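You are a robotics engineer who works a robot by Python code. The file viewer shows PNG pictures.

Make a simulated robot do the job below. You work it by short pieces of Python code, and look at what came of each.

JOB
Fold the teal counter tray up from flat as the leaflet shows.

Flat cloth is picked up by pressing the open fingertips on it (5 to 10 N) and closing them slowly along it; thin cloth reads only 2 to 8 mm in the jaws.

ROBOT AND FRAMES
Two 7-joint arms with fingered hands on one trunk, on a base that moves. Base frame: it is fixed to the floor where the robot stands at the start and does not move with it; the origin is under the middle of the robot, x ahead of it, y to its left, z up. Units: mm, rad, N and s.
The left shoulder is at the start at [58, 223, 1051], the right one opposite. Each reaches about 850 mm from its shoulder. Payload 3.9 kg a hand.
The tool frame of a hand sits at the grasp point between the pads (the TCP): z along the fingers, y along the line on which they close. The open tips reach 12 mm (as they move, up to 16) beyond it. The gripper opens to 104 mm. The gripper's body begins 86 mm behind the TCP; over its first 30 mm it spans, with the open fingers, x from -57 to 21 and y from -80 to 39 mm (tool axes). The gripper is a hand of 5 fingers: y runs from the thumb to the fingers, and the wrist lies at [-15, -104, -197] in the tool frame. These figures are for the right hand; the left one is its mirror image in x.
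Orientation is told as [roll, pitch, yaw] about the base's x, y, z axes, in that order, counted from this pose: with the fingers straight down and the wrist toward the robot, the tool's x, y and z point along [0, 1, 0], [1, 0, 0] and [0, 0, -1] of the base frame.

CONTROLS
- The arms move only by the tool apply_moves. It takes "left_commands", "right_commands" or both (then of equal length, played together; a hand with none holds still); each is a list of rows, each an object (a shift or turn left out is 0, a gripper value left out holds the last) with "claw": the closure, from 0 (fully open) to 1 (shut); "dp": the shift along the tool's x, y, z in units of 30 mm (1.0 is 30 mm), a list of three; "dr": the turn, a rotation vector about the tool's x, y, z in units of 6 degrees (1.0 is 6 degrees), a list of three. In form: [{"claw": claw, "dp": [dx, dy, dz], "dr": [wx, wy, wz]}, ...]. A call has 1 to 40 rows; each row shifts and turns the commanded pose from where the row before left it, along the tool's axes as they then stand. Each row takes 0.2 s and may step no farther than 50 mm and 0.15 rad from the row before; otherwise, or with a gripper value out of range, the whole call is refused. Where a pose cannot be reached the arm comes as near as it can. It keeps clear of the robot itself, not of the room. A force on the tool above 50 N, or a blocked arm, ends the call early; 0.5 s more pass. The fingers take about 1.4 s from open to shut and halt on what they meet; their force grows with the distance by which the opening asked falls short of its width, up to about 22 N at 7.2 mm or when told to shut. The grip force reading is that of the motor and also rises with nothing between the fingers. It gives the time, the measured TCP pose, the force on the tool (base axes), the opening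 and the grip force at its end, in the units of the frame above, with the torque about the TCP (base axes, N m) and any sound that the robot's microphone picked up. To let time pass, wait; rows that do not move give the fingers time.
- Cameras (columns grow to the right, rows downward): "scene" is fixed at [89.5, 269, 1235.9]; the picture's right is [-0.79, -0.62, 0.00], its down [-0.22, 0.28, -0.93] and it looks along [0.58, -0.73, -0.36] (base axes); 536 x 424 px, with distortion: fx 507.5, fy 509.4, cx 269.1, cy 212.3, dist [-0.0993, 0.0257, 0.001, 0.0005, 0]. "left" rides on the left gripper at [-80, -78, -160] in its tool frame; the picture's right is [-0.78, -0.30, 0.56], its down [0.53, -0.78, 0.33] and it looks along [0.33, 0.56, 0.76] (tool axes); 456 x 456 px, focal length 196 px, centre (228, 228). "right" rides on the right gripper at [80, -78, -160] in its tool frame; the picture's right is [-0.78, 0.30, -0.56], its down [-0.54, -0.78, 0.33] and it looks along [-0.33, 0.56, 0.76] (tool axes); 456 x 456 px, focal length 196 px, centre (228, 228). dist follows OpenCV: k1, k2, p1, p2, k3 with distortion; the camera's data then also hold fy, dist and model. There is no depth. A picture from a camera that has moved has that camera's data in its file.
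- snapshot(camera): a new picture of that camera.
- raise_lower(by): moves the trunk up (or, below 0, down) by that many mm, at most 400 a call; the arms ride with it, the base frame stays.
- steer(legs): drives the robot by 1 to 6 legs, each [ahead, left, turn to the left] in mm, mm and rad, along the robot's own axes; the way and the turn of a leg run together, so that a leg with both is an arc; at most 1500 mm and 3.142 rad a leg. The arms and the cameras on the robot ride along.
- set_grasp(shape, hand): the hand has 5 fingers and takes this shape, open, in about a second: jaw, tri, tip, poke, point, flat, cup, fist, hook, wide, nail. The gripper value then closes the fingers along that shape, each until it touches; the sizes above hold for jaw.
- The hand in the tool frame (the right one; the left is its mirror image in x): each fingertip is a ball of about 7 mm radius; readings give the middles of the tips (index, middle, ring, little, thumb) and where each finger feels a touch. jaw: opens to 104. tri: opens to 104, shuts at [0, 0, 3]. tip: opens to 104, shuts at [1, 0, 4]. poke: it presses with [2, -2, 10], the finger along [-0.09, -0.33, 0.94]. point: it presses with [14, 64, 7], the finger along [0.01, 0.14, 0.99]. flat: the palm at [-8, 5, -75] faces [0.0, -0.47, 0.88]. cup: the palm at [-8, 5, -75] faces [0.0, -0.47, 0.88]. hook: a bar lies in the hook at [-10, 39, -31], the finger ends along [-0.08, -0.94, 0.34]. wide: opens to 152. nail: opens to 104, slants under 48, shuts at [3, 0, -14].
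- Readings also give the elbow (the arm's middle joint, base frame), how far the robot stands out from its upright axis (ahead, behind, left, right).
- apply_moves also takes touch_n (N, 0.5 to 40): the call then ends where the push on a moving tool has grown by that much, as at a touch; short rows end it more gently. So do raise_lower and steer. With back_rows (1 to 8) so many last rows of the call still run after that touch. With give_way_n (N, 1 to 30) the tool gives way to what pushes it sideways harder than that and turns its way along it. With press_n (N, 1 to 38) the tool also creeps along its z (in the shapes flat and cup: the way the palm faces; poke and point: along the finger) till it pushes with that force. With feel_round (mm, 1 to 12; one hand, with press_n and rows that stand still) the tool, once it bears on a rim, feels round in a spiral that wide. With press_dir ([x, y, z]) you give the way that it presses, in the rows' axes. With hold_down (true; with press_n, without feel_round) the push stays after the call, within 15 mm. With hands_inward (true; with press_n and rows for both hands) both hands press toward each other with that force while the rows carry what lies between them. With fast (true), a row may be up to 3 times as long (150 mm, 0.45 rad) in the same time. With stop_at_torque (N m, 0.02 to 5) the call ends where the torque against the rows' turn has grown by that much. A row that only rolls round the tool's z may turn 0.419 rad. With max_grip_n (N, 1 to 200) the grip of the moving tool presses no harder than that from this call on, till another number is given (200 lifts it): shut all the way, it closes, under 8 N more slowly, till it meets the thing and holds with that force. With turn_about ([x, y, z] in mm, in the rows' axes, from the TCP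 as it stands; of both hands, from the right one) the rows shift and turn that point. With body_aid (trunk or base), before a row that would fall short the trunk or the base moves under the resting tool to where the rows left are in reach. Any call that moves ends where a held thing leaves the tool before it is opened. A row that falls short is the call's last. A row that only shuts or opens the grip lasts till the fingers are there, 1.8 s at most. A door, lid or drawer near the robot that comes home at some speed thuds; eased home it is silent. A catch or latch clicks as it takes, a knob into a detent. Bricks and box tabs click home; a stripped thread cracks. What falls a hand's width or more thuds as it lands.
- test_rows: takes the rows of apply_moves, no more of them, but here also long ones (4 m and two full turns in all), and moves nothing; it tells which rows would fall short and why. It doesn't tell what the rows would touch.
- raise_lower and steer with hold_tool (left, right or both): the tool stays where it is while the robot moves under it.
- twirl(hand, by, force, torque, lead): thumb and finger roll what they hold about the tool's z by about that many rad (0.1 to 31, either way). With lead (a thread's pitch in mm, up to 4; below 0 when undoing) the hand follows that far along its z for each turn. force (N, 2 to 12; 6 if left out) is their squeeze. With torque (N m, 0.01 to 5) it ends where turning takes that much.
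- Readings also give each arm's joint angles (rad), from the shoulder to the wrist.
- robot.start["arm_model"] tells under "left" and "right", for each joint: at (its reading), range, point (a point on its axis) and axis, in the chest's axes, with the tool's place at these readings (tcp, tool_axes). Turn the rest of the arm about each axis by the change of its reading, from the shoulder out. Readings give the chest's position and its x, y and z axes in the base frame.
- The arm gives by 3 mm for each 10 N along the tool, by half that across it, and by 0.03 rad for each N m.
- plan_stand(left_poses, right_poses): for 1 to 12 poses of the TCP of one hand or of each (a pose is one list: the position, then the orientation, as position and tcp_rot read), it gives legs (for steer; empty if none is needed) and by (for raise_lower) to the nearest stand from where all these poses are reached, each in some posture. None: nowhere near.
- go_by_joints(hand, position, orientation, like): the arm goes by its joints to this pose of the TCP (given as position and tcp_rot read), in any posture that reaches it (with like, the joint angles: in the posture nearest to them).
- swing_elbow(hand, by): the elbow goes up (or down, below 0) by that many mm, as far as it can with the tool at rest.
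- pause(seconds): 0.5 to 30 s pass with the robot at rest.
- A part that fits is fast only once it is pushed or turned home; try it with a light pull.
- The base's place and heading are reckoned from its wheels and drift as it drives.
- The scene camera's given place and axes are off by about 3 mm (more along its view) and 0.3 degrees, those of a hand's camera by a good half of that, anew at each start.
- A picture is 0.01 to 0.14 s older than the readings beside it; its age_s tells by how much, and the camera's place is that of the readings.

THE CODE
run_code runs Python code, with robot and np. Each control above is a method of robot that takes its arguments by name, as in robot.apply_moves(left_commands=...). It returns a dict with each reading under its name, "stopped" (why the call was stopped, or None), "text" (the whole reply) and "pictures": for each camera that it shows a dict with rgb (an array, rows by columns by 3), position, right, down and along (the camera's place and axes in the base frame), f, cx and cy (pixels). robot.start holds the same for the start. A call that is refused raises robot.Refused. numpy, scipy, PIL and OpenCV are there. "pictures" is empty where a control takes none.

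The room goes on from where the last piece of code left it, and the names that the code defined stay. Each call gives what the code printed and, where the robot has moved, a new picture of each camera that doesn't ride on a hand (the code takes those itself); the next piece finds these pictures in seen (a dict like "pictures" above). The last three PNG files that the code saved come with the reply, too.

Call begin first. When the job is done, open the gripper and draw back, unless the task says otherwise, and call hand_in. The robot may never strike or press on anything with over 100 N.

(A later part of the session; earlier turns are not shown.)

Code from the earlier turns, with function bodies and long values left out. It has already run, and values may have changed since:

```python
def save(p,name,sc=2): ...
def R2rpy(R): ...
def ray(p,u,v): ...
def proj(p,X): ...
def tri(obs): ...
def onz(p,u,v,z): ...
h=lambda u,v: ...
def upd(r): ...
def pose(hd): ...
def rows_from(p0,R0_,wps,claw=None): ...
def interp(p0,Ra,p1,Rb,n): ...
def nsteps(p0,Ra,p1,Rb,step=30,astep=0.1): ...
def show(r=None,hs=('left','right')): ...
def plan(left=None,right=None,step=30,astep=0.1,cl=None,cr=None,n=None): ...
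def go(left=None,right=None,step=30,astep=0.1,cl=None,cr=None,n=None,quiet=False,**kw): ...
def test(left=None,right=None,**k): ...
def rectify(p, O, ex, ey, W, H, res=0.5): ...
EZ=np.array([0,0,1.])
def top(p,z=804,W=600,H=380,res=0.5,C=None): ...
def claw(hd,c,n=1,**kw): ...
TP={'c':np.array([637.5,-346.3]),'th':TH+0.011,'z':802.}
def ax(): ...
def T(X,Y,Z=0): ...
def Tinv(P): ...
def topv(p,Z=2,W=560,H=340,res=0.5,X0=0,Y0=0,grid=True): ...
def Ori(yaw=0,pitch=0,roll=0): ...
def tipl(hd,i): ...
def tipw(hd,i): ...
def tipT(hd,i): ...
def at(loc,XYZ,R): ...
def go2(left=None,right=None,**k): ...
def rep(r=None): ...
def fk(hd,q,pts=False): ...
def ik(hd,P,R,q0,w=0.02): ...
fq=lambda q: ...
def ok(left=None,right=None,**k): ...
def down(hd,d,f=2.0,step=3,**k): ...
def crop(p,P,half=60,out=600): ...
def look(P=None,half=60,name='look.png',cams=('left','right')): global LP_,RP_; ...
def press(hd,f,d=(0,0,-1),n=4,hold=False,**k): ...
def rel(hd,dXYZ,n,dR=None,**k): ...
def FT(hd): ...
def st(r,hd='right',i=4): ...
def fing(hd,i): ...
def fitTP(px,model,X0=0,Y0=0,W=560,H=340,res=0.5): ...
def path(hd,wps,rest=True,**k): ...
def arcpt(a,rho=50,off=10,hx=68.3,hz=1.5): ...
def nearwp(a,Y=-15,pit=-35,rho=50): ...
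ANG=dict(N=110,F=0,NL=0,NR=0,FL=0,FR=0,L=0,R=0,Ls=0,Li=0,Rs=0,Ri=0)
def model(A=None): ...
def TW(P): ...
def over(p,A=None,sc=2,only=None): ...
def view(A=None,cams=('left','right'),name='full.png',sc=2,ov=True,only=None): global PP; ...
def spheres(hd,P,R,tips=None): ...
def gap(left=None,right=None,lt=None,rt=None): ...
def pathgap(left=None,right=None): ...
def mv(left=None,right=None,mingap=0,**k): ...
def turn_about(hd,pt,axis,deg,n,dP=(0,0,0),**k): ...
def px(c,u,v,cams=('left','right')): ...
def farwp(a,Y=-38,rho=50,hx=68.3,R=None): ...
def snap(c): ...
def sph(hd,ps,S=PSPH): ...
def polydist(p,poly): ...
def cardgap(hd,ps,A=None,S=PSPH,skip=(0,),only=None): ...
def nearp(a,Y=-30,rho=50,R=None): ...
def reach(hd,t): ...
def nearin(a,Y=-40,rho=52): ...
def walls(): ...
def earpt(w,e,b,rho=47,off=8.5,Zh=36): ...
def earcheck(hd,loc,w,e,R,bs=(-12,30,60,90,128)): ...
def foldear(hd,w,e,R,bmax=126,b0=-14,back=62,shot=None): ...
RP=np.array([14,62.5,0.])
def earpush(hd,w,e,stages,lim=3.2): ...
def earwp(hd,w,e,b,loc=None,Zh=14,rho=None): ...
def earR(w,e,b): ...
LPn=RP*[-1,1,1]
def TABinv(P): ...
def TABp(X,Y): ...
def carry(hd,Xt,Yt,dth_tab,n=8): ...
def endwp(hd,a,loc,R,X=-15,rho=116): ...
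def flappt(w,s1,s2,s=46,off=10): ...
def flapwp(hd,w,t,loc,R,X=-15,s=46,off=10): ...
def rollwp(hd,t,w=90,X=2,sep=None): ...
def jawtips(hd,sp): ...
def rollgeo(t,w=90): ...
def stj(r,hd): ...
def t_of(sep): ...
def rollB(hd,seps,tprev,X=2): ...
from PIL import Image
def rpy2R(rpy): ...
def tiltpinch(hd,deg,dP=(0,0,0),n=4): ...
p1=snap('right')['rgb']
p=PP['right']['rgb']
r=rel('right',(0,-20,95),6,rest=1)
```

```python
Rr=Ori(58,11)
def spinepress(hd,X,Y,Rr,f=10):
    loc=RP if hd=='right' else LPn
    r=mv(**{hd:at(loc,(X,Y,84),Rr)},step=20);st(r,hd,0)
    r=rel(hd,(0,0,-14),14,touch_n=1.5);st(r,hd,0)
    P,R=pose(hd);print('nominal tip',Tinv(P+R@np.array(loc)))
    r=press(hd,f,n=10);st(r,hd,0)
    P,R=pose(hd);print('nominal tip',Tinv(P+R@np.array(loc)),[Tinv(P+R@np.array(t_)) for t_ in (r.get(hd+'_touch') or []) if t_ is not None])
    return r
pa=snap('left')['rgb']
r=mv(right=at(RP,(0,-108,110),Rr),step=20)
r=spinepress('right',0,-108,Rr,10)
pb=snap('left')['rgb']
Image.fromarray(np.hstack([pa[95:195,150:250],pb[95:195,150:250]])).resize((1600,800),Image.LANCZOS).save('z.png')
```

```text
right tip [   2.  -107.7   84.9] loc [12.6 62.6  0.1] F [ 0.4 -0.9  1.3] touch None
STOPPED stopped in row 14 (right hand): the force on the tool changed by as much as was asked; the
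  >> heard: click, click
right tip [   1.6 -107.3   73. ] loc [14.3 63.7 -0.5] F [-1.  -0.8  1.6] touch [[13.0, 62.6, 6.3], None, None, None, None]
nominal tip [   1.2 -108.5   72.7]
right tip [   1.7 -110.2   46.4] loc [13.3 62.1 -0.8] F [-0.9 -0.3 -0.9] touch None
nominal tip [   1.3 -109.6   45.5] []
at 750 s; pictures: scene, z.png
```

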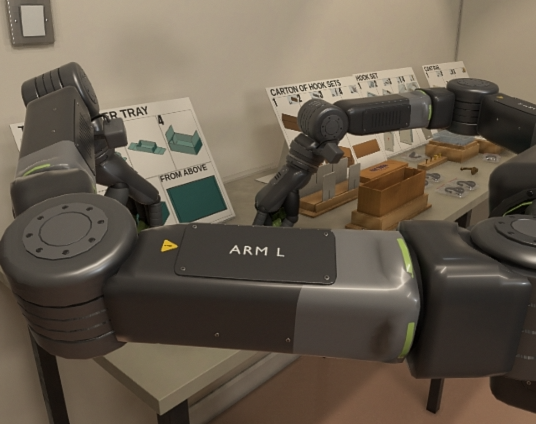

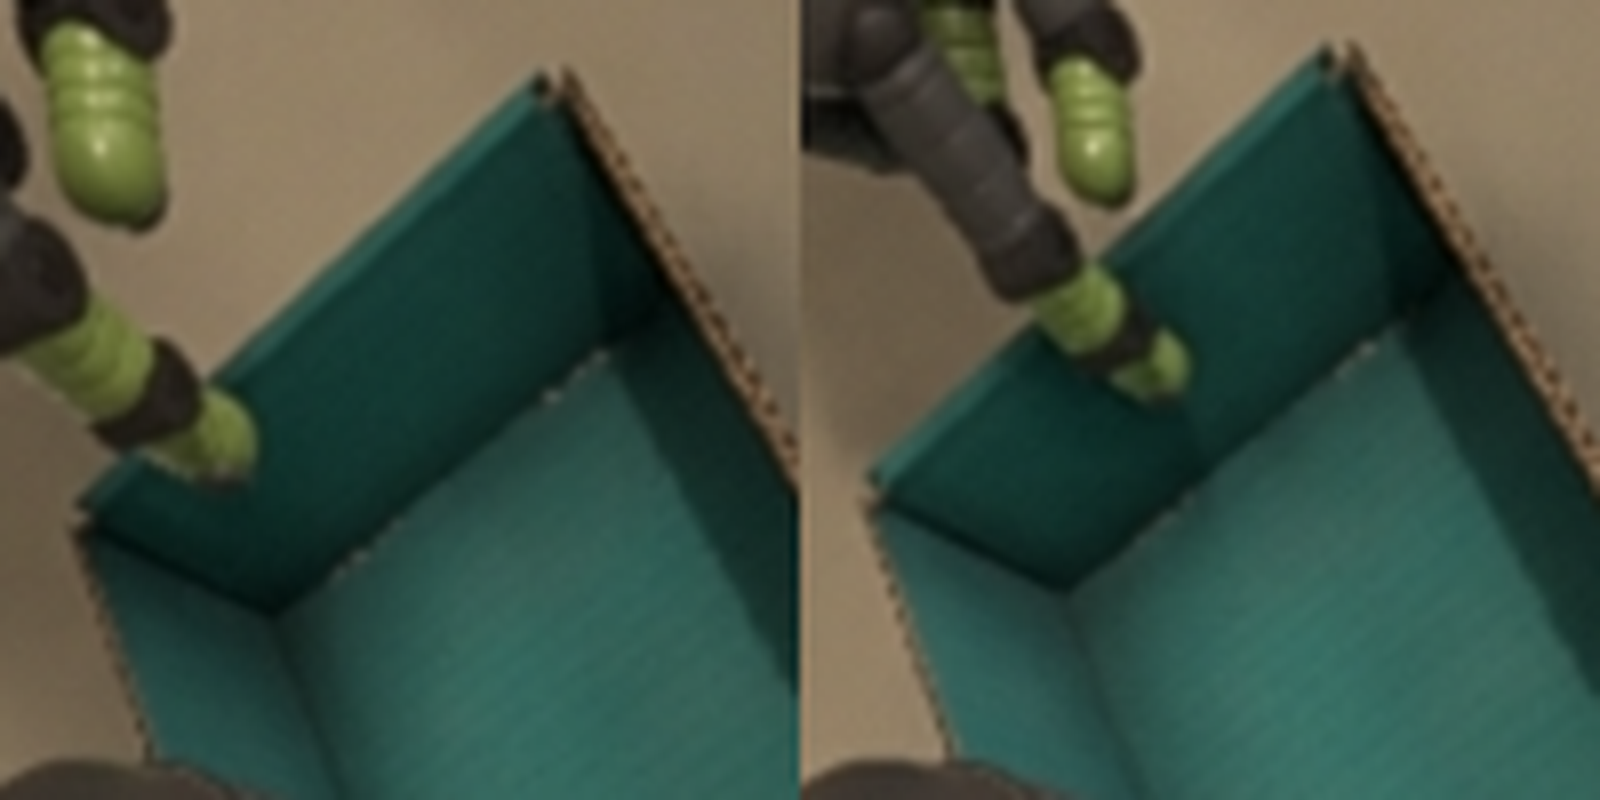

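```python
r=rel('right',(0,4,8),2,rest=1);st(r,'right',0)
r=rel('right',(0,0,70),7,rest=1);st(r,'right',0)
view(ANG,cams=('left','right'),ov=False)
Image.fromarray(np.vstack([topv(PP['right'],2,H=240),topv(PP['left'],2,H=240)])).save('top.png')
Image.fromarray(np.hstack([pa[95:195,150:250],PP['left']['rgb'][95:195,150:250]])).resize((1600,800),Image.LANCZOS).save('z.png')
```

```text
right tip [   1.1 -106.1   56. ] loc [12.6 61.7 -1.7] F [0.1 0.  0.4] touch None
right tip [   3.2 -107.   126.3] loc [12.6 61.7 -1.7] F [0.7 0.8 0.1] touch None
at 753 s; pictures: scene, full.png, top.png, z.png
```

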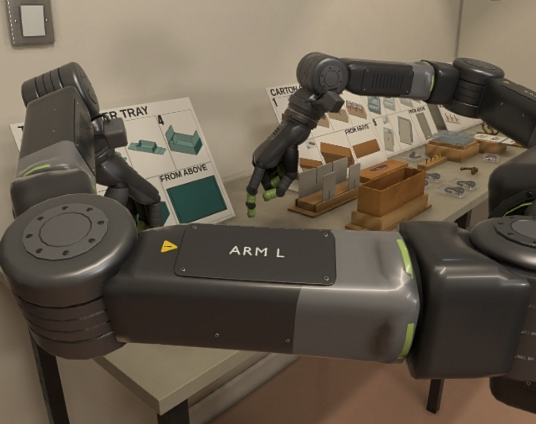

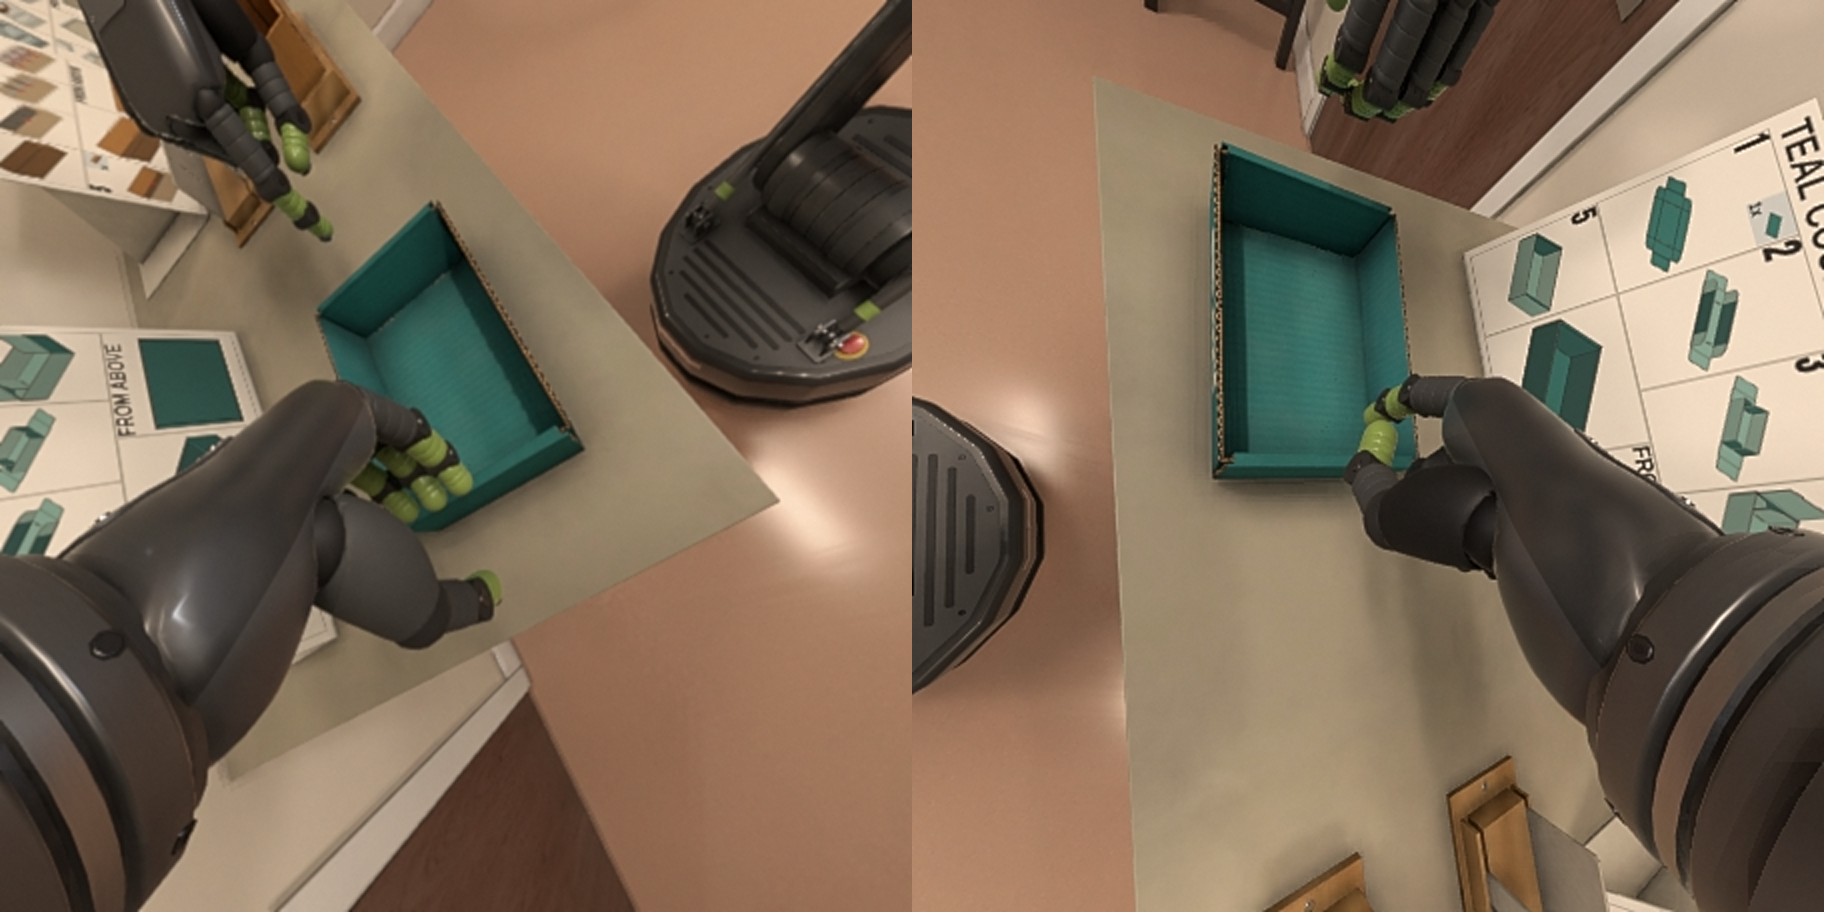

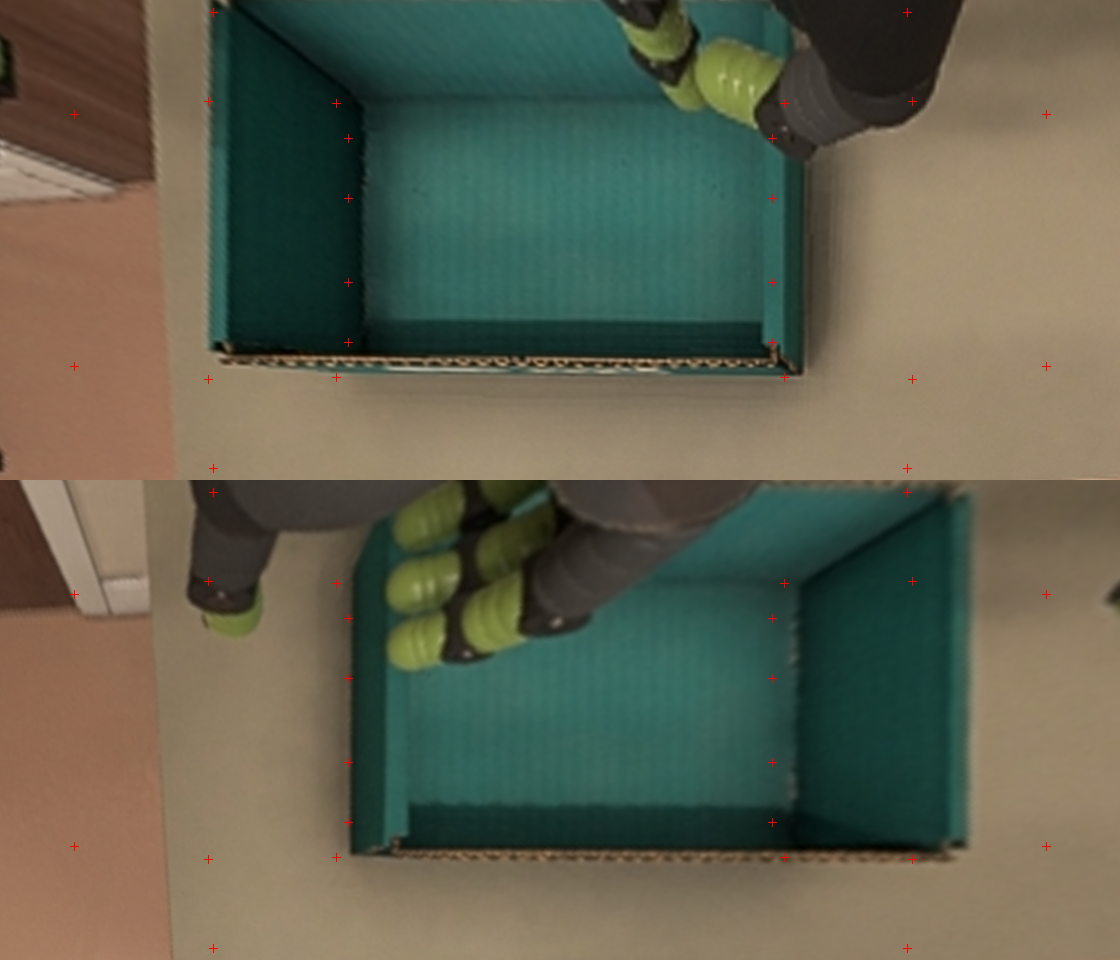

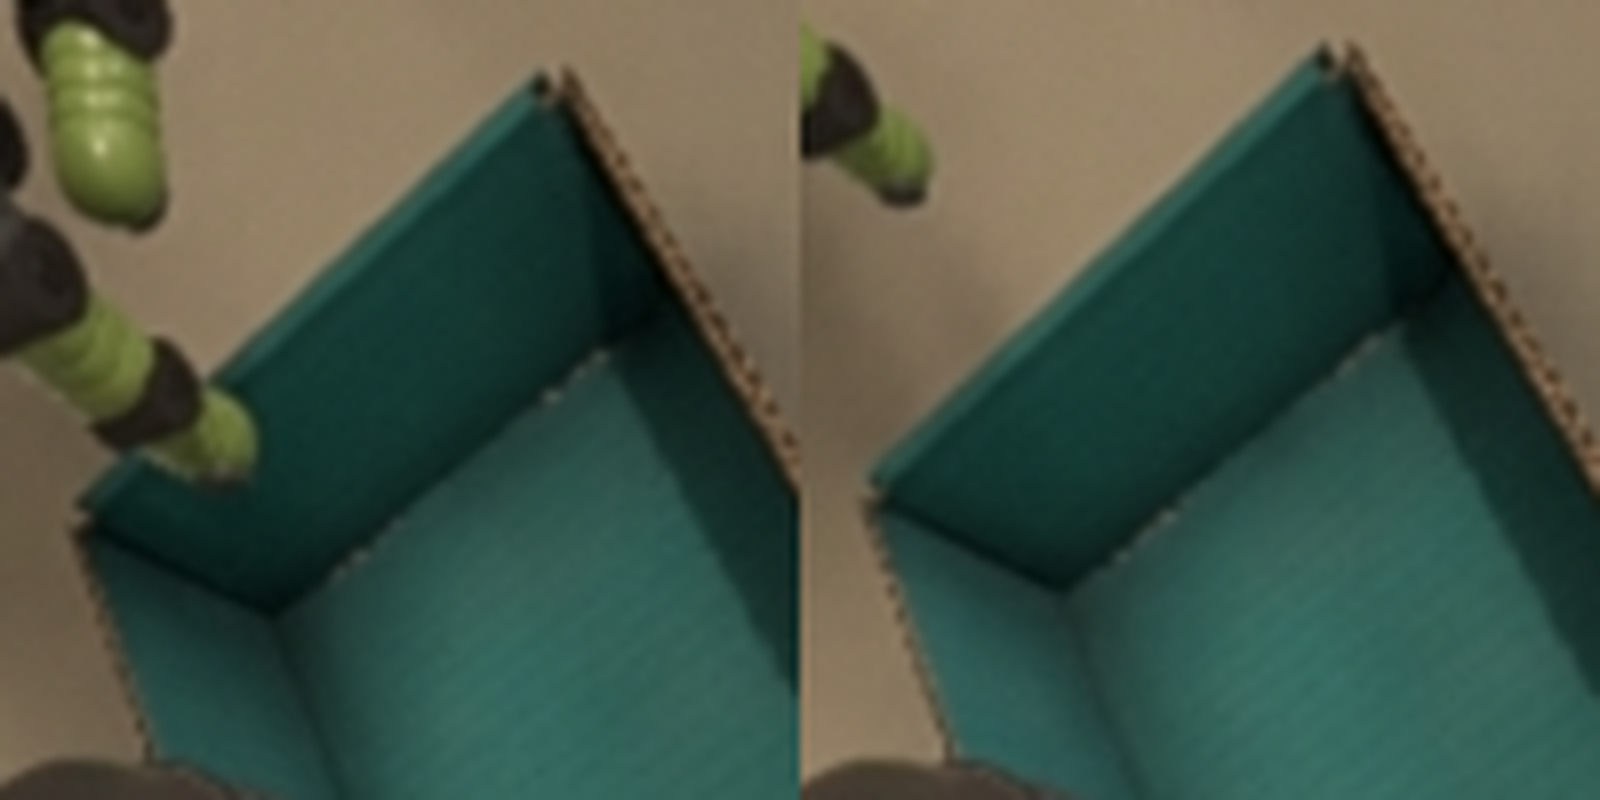

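```python
TP['c']=T(2.3,-8.5)[:2]
def spinetouch(hd,X,Y,Rr,f=1.5,back=True):
    loc=RP if hd=='right' else LPn
    r=mv(**{hd:at(loc,(X,Y,80),Rr)},step=20);st(r,hd,0)
    r=rel(hd,(0,0,-11),14,touch_n=f);st(r,hd,0)
    P,R=pose(hd);print('nominal tip',Tinv(P+R@np.array(loc)),[Tinv(P+R@np.array(t_)) for t_ in (r.get(hd+'_touch') or []) if t_ is not None])
    if back:
        r=rel(hd,(0,0,15),5,rest=1);st(r,hd,0)
    return r
r=spinetouch('right',0,-109,Ori(58,11),2)
view(ANG,cams=('left','right'),ov=True)
```

```text
right tip [  -0.2 -109.8   82. ] loc [12.6 61.7 -1.7] F [-0.3 -0.6  0.1] touch None
STOPPED stopped in row 13 (right hand): the force on the tool changed by as much as was asked; the
right tip [  -1.3 -109.2   73.6] loc [14.1 61.8  0.1] F [ 0.2 -0.5  1.4] touch [[14.0, 63.5, 6.1], None, None, None, None]
nominal tip [  -0.8 -108.6   73.6] [array([  -0.9, -108.8,   67.4])]
right tip [  -0.2 -109.9   88.7] loc [12.8 62.9 -0.4] F [-0.9 -0.3  0.1] touch None
at 759 s; pictures: scene, full.png
```

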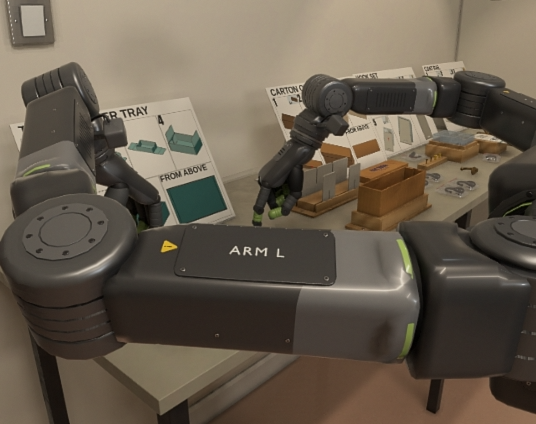

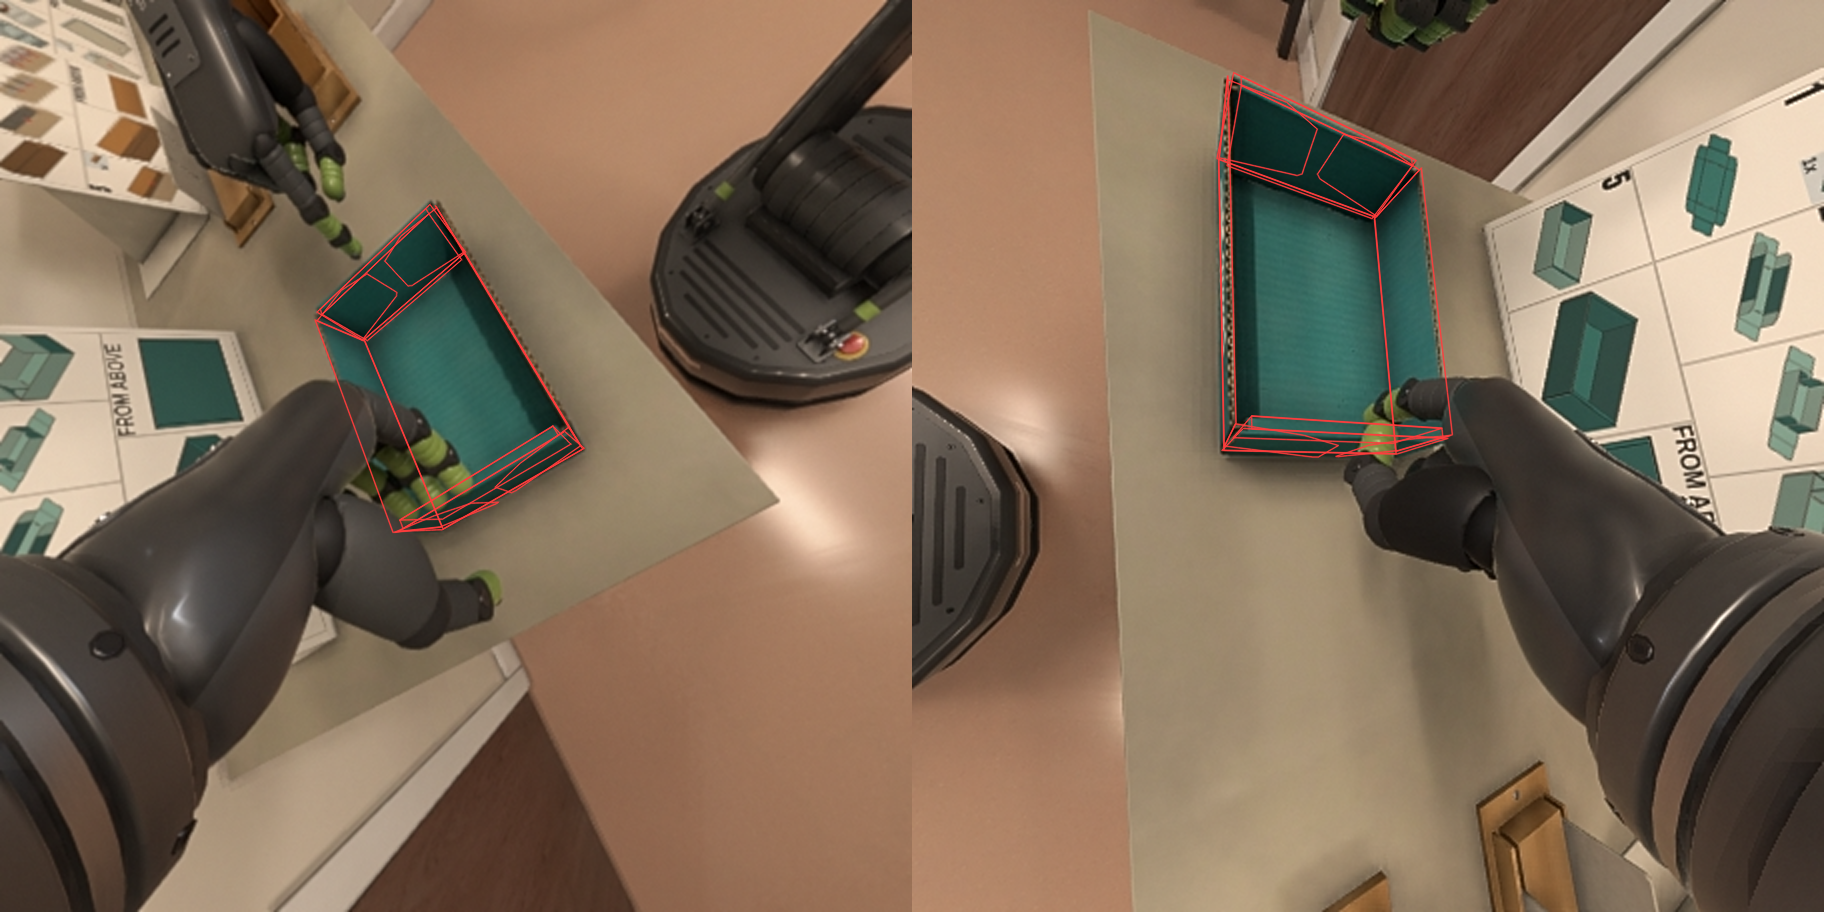

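```python
r=upd(robot.set_grasp(shape='point',hand='left'));st(r,'left',0)
hl=at(LPn,(4,16,9),Ori(-58,11));print(cardgap('left',hl),gap(hl),reach('left',hl))
r=mv(left=(hl[0]+EZ*110,hl[1]),step=25);st(r,'left',0)
r=mv(left=(hl[0]+EZ*12,hl[1]),step=20);st(r,'left',0)
r=rel('left',(0,0,-16),6,touch_n=3);st(r,'left',0)
r=press('left',14,n=14,hold=True);st(r,'left',0)
view(ANG,cams=('left',),ov=False)
Image.fromarray(topv(PP['left'],2,H=240)).save('top.png')
pc=PP['left']['rgb']
Image.fromarray(pc[20:170,170:320]).resize((900,900),Image.LANCZOS).save('z.png')
```

```text
left tip [-24.3  82.9 122.4] loc [-14.1  65.3  -2. ] F [ 0.2  0.1 -0.3] touch None
(11.3, 15, 'Li') (np.float64(99.9), 0, 11) ([1.53, 0.8, -1.31, 1.61, 1.56, -1.25, -0.3], np.float64(0.0))
left tip [  3.9  14.8 117.6] loc [-14.4  63.    0.4] F [ 0.4  1.  -0.4] touch None
left tip [ 3.7 15.2 20.9] loc [-14.4  63.    0.4] F [-0.8 -0.2 -0.6] touch None
STOPPED stopped in row 6 (left hand): the force on the tool changed by as much as was asked; the c
left tip [ 3.3 15.4  9.4] loc [-13.8  61.9  -0.3] F [ 0.3 -0.1  1. ] touch [[-11.3, 66.7, 4.4], None, None, None, None]
left tip [ 4.1 14.3  8.7] loc [-13.8  61.9  -0.3] F [-4.3  4.  15.7] touch [[-13.7, 67.6, 4.2], None, None, None, None]
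at 770 s; pictures: scene, full.png, top.png, z.png
```

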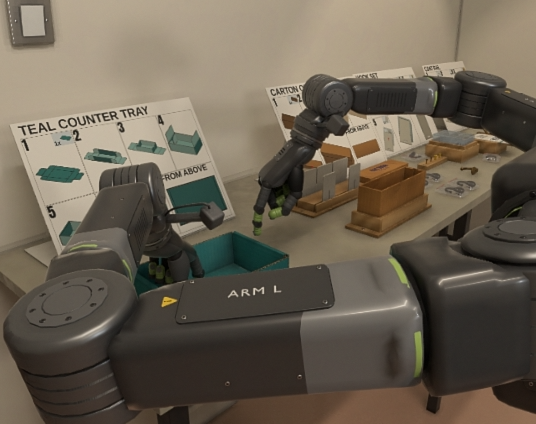

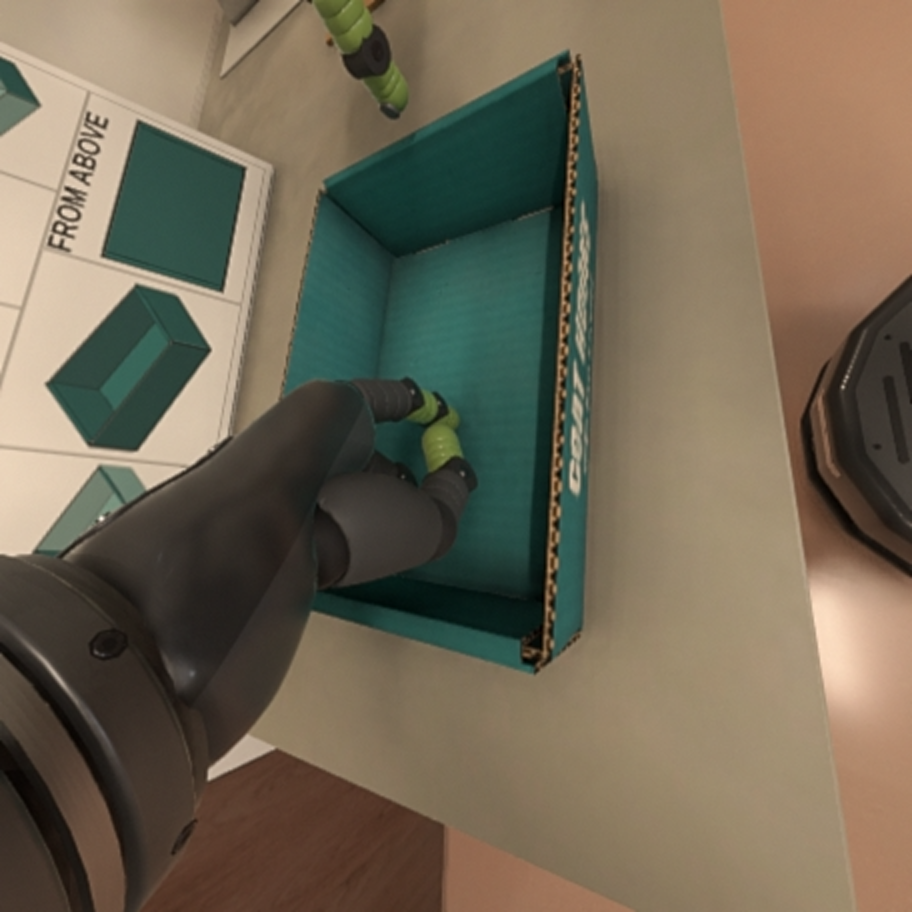

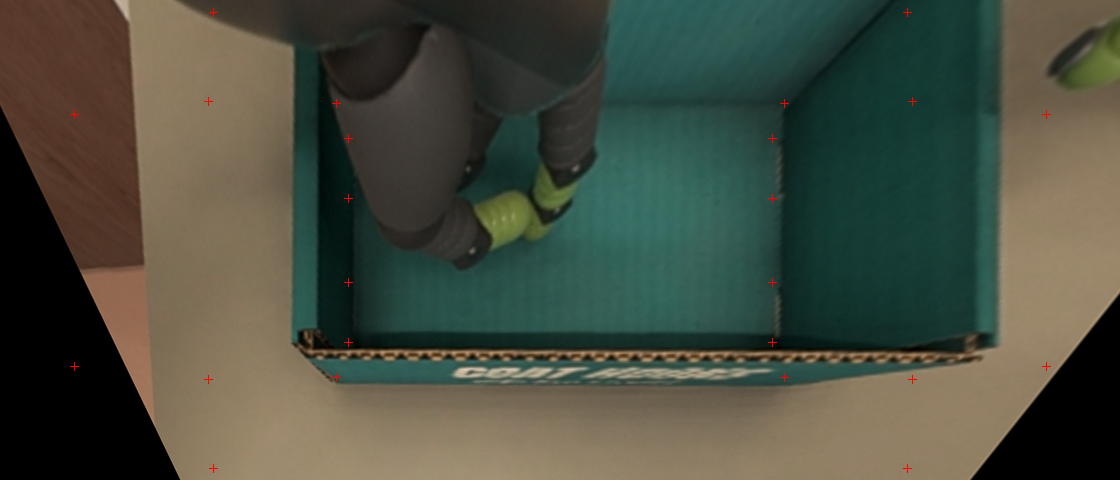

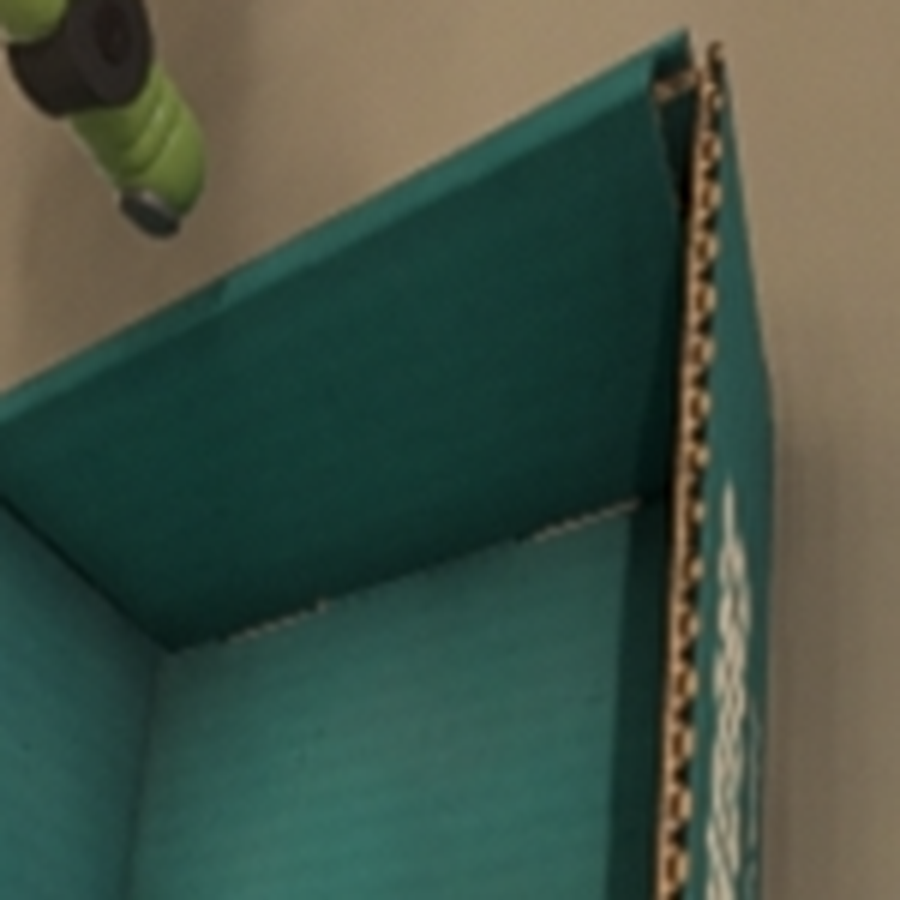

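```python
TP['c']=T(-1.5,-1)[:2]
r=spinetouch('right',0,-107.5,Ori(58,11),2,back=False)
for k in range(3):
    r=rel('right',(0,0,-1.5),3,rest=1);st(r,'right',0)
    P,R=pose('right');print('  nominal tip',Tinv(P+R@np.array(RP)))
    if FT('right')[2]>7: break
pd=snap('left')['rgb']
Image.fromarray(np.hstack([pc[20:170,170:320],pd[20:170,170:320]])).resize((1800,900),Image.LANCZOS).save('z.png')
```

```text
right tip [   0.9 -107.6   80.3] loc [12.8 62.9 -0.4] F [ 0.3 -0.3  0.2] touch None
right tip [   0.8 -105.5   69.7] loc [14.  62.8 -0.1] F [-1.   1.2  1.2] touch [[12.2, 59.2, 3.0], None, None, None, None]
nominal tip [   0.7 -105.8   69.7] [array([   0.2, -110. ,   67.3])]
right tip [  -0.4 -105.5   67.1] loc [14.  62.8 -0.1] F [-0.5  2.3  2.6] touch [[12.3, 60.1, 1.8], None, None, None, None]
  nominal tip [  -0.5 -105.8   67.1]
right tip [  -0.4 -104.5   66.1] loc [14.  62.8 -0.1] F [-0.7  2.8  3.5] touch [[11.3, 58.9, 1.2], None, None, None, None]
  nominal tip [  -0.6 -104.7   66. ]
right tip [  -0.8 -104.3   62.8] loc [14.3 63.8  0.2] F [-0.7  2.7  2.2] touch [[11.9, 60.4, 1.6], None, None, None, None]
  nominal tip [  -1.2 -105.5   63.3]
at 780 s; pictures: scene, z.png
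```

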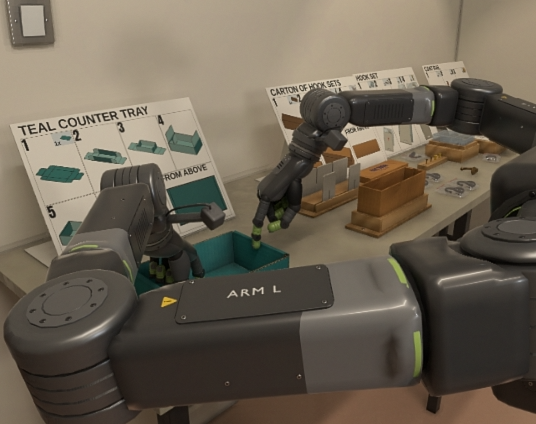

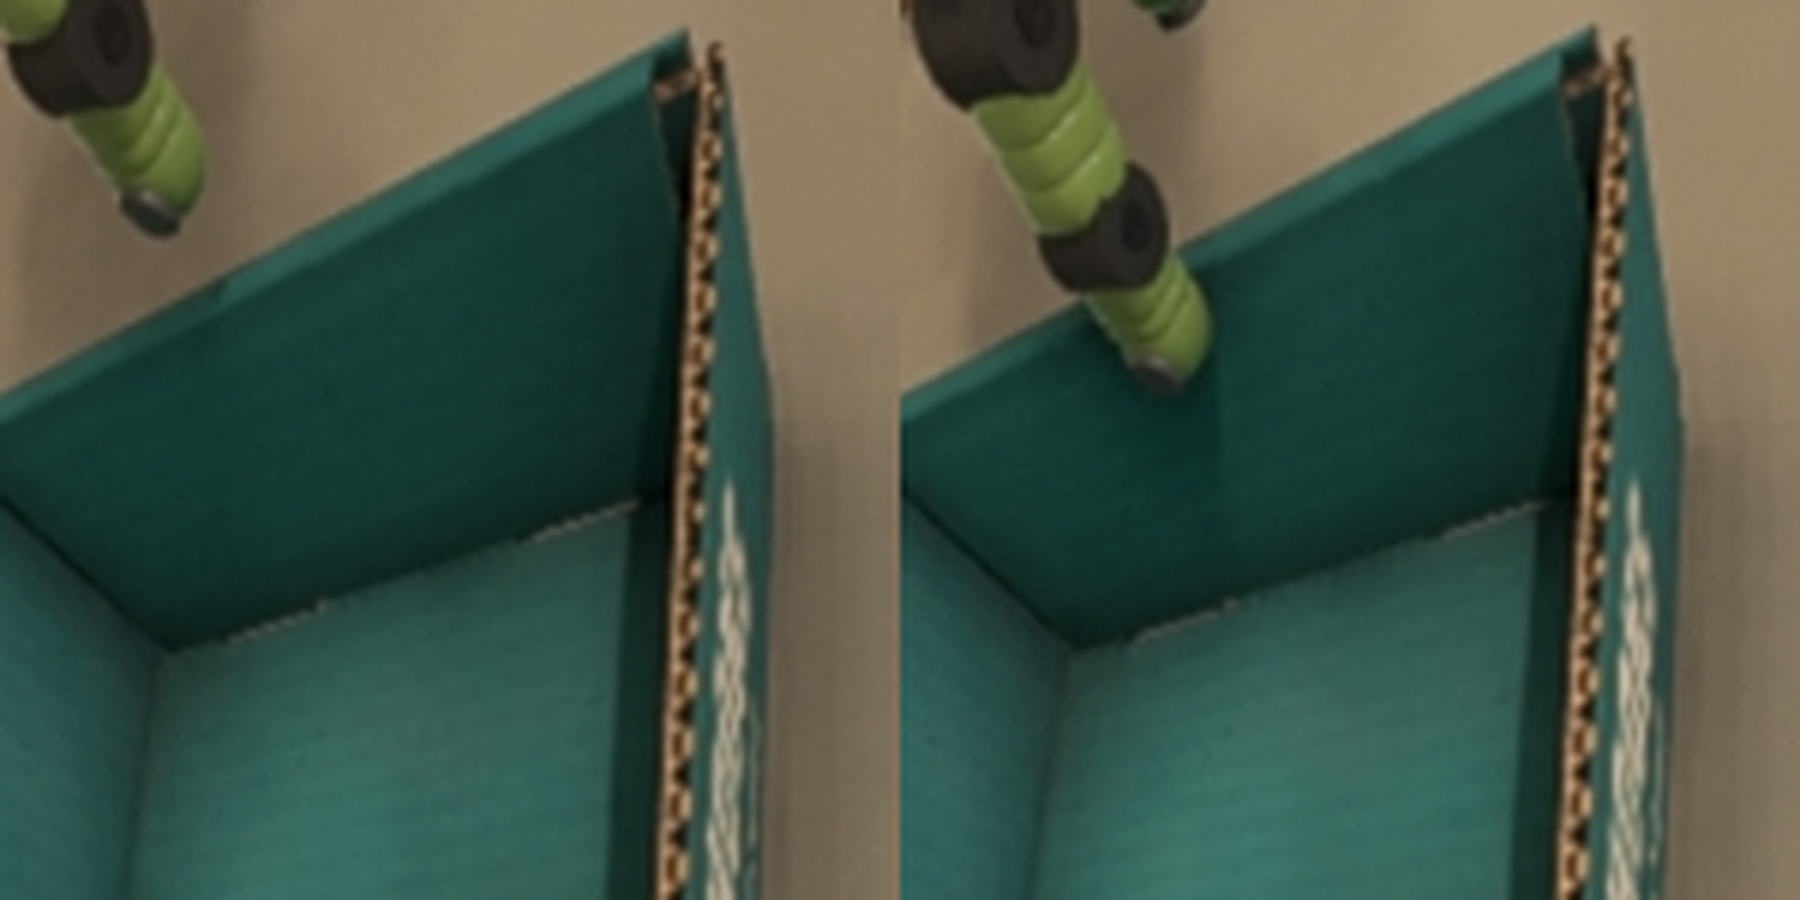

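```python
r=rel('right',(0,2,18),5,rest=1);st(r,'right',0)
r=spinetouch('right',0,-111.5,Ori(58,11),2,back=False)
for k in range(4):
    r=rel('right',(0,0,-1.2),3,rest=1);st(r,'right',0)
    P,R=pose('right');print('  nominal tip',Tinv(P+R@np.array(RP)),[Tinv(P+R@np.array(t_)) for t_ in (r.get('right_touch') or []) if t_ is not None])
    if FT('right')[2]>8: break
pd=snap('left')['rgb']
Image.fromarray(np.hstack([pc[20:170,170:320],pd[20:170,170:320]])).resize((1800,900),Image.LANCZOS).save('z.png')
```

```text
right tip [   0.8 -104.6   81.4] loc [12.6 62.9  0.3] F [-0.5 -0.5 -0.3] touch None
right tip [   0.1 -110.4   78.4] loc [12.6 62.9  0.3] F [ 0.3 -0.2  0.3] touch None
STOPPED stopped in row 12 (right hand): the force on the tool changed by as much as was asked; the
right tip [  -0.4 -112.8   73.2] loc [13.5 62.  -0.1] F [-0.2 -0.2  0.9] touch [[13.5, 64.4, 6.5], None, None, None, None]
nominal tip [  -0.6 -112.2   73. ] [array([   0.2, -111.9,   66.2])]
right tip [   0.2 -112.9   73.1] loc [13.5 62.8  0.5] F [-0.3 -0.3  2.3] touch [[13.9, 65.4, 4.7], None, None, None, None]
  nominal tip [  -0.3 -112.8   73.7] [array([   0.8, -111.2,   68.5])]
right tip [  -0.9 -112.    72.4] loc [14.2 61.8 -0.2] F [ 0.2 -1.4  4.7] touch [[13.7, 62.7, 4.6], None, None, None, None]
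  nominal tip [  -0.4 -111.5   72.1] [array([  -0.5, -112.3,   67.5])]
right tip [  -0.4 -111.7   71.6] loc [14.1 62.8  0.2] F [ 0.  -0.8  5.3] touch [[13.9, 63.1, 5.4], None, None, None, None]
  nominal tip [  -0.4 -111.9   71.9] [array([  -0.5, -112.3,   66.5])]
right tip [   0.1 -112.1   71.8] loc [13.3 61.9  0.4] F [-1.  -1.3  5.7] touch [[14.2, 64.1, 5.3], None, None, None, None]
  nominal tip [  -0.1 -111.1   72.1] [array([   0. , -110.5,   66.6])]
at 793 s; pictures: scene, z.png
```

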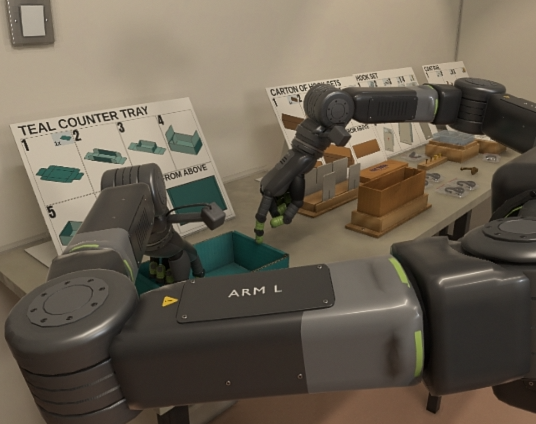

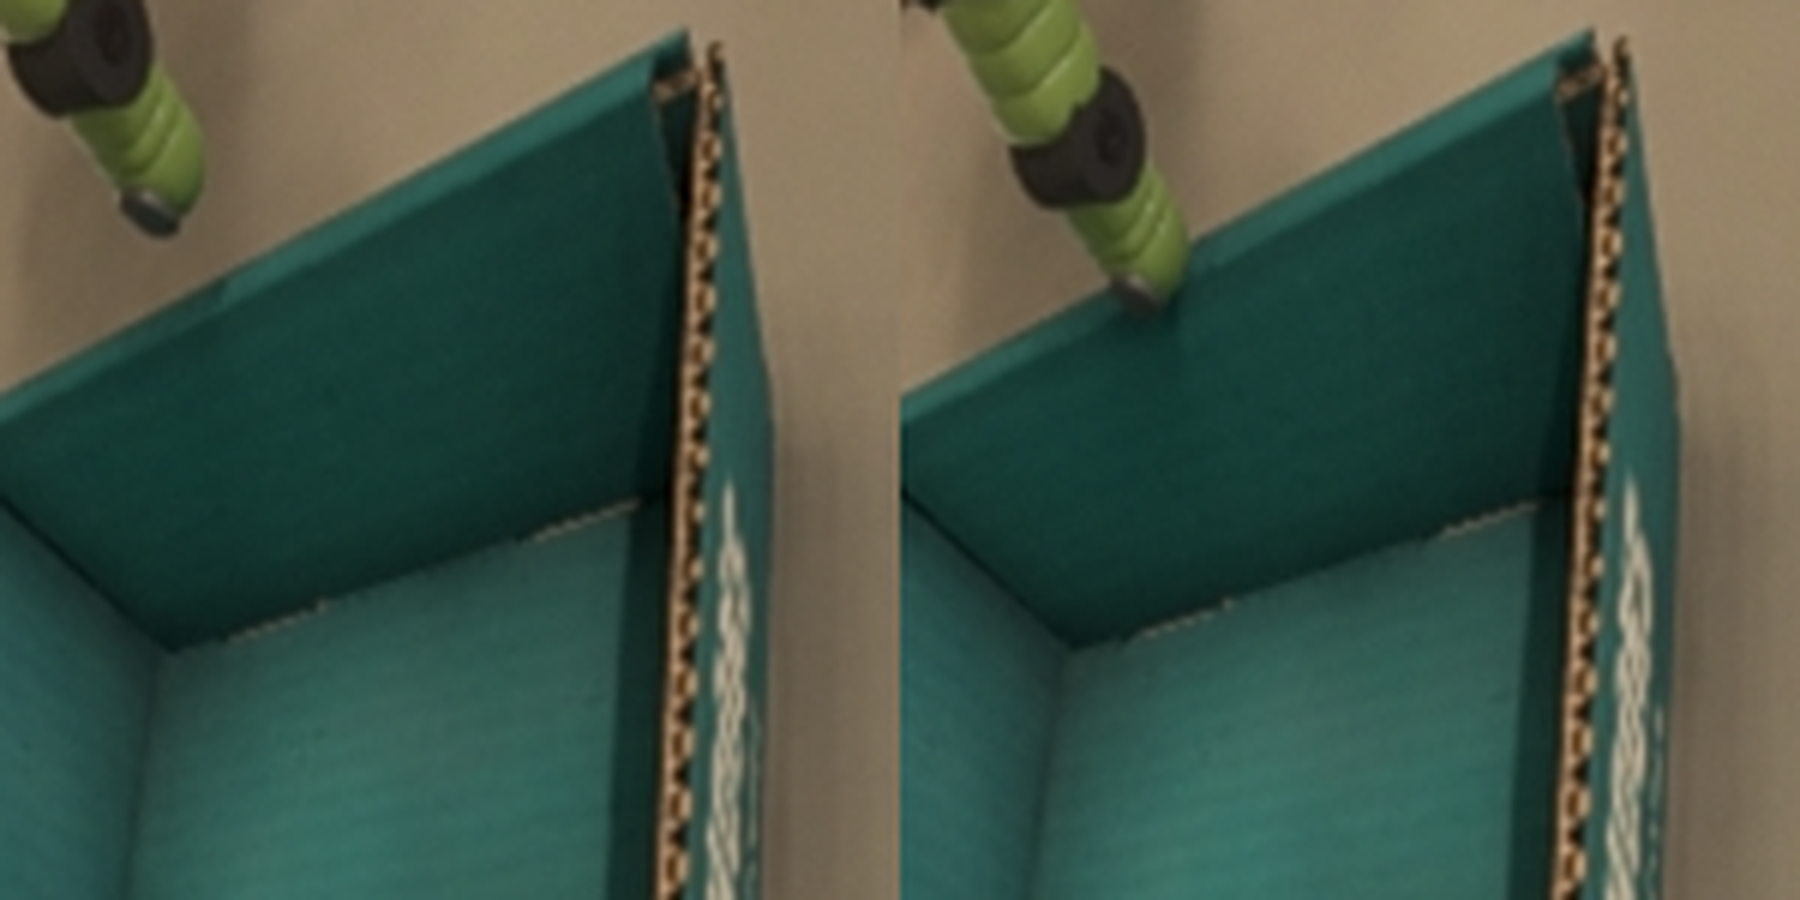

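```python
for k in range(3):
    r=rel('right',(0,0.3,-2.0),3,rest=1);st(r,'right',0)
    if FT('right')[2]>10: break
pd=snap('left')['rgb']
r=rel('right',(0,0,16),6,rest=1);st(r,'right',0)
pe=snap('left')['rgb']
r=spinetouch('right',0,-110.5,Ori(58,11),3,back=True)
Image.fromarray(np.hstack([x_[80:140,190:290] for x_ in (pc,pd,pe)])).resize((1800,360),Image.LANCZOS).save('z.png')
```

```text
right tip [   0.2 -112.2   71.6] loc [13.7 61.9 -0.1] F [-1.1 -1.5  7.8] touch [[13.4, 63.9, 3.4], None, None, None, None]
right tip [  -0.7 -108.8   71.5] loc [13.7 61.9 -0.1] F [-1.4 -1.1 11.4] touch [[14.0, 61.6, 4.1], None, None, None, None]
right tip [  -2.4 -111.3   79.7] loc [13.8 62.5 -0.6] F [-1.  -0.8  0.5] touch None
right tip [   1.1 -110.6   82.7] loc [13.8 62.5 -0.6] F [-1.1  0.  -0.8] touch None
STOPPED stopped in row 14 (right hand): the force on the tool changed by as much as was asked; the
right tip [   1.1 -109.2   72.8] loc [13.8 62.5 -0.6] F [-0.6  1.   1.2] touch [[13.3, 63.1, 5.6], None, None, None, None]
nominal tip [   0.8 -109.2   72.2] [array([   1.2, -109.9,   66.6])]
right tip [  -1.  -110.9   86.4] loc [14.4 61.6  0.2] F [0.  0.7 0.8] touch None
at 805 s; pictures: scene, z.png
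```

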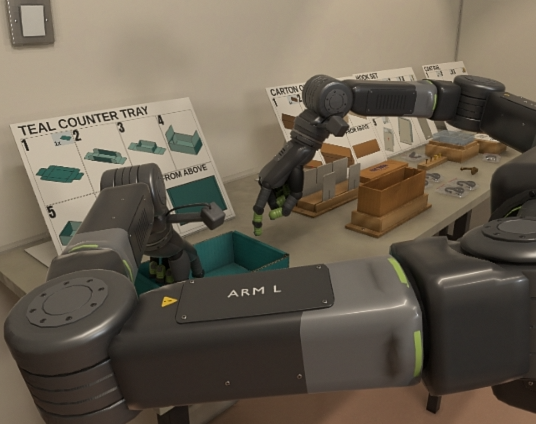

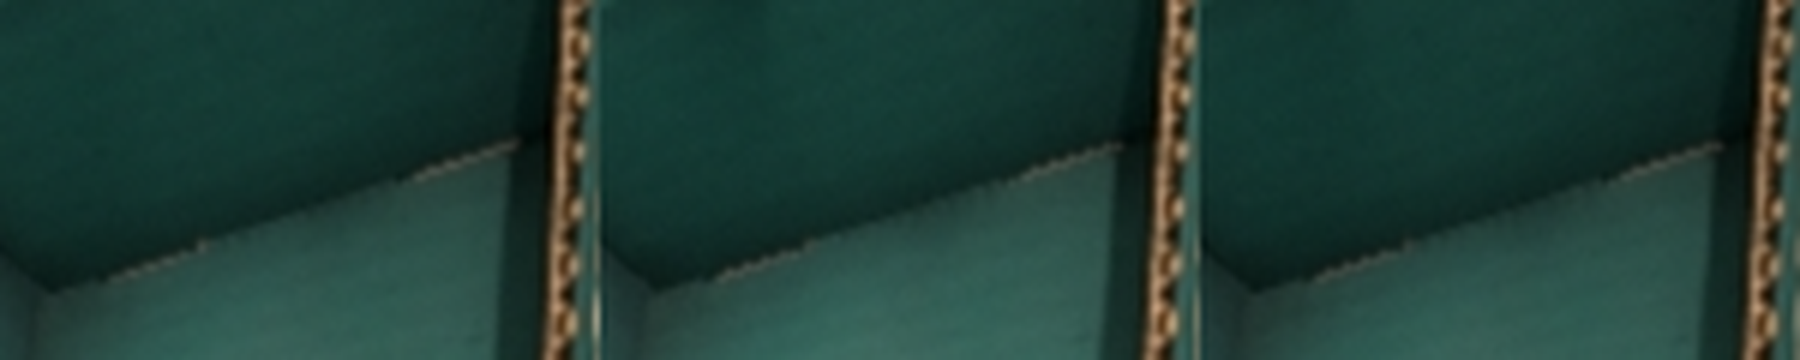

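```python
r=rel('right',(0,0,35),3,rest=1)
r=rel('left',(0,0,30),5,rest=1);st(r,'left',0)
r=rel('left',(0,0,95),6,rest=1);st(r,'left',0)
r=mv(left=at(LPn,(0,111,110),Ori(-58,11)),step=25);st(r,'left',0)
hr=at(RP,(4,-16,9),Ori(58,11));print(cardgap('right',hr),gap(None,hr))
r=mv(right=(hr[0]+EZ*110,hr[1]),step=25);st(r,'right',0)
r=mv(right=(hr[0]+EZ*12,hr[1]),step=20);st(r,'right',0)
r=rel('right',(0,0,-16),6,touch_n=3);st(r,'right',0)
r=press('right',14,n=14,hold=True);st(r,'right',0)
view(ANG,cams=('left','right'),ov=True)
Image.fromarray(np.vstack([topv(PP['right'],2,H=240),topv(PP['left'],66,H=240)])).save('top.png')
pc=PP['right']['rgb']
```

```text
left tip [ 5.7 14.9 27. ] loc [-14.   62.5   0.1] F [-0.3  0.4 -0.6] touch None
left tip [  5.2  13.7 120.6] loc [-14.   62.5   0.1] F [ 0.7  0.2 -1.2] touch None
left tip [  0.2 109.3 109.2] loc [-14.   62.5   0.1] F [ 0.5 -1.1  0.4] touch None
(12.4, 15, 'Ri') (np.float64(100.9), 11, 0)
right tip [  2.5 -17.3 119. ] loc [14.4 61.6  0.2] F [-0.4  0.1  0.7] touch None
right tip [  3.8 -17.   22.8] loc [14.4 61.6  0.2] F [-0.6  0.4  0.2] touch None
STOPPED stopped in row 6 (right hand): the force on the tool changed by as much as was asked; the 
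right tip [  4.7 -18.4   7.7] loc [13.5 61.6  0.9] F [-0.6 -1.3  2.1] touch [[11.9, 67.3, 6.3], None, None, None, None]
right tip [  6.5 -16.    8.7] loc [14.  62.9 -0.1] F [-2.9 -2.4 14.9] touch [[13.1, 68.6, 5.3], None, None, None, None]
at 822 s; pictures: scene, full.png, top.png
```

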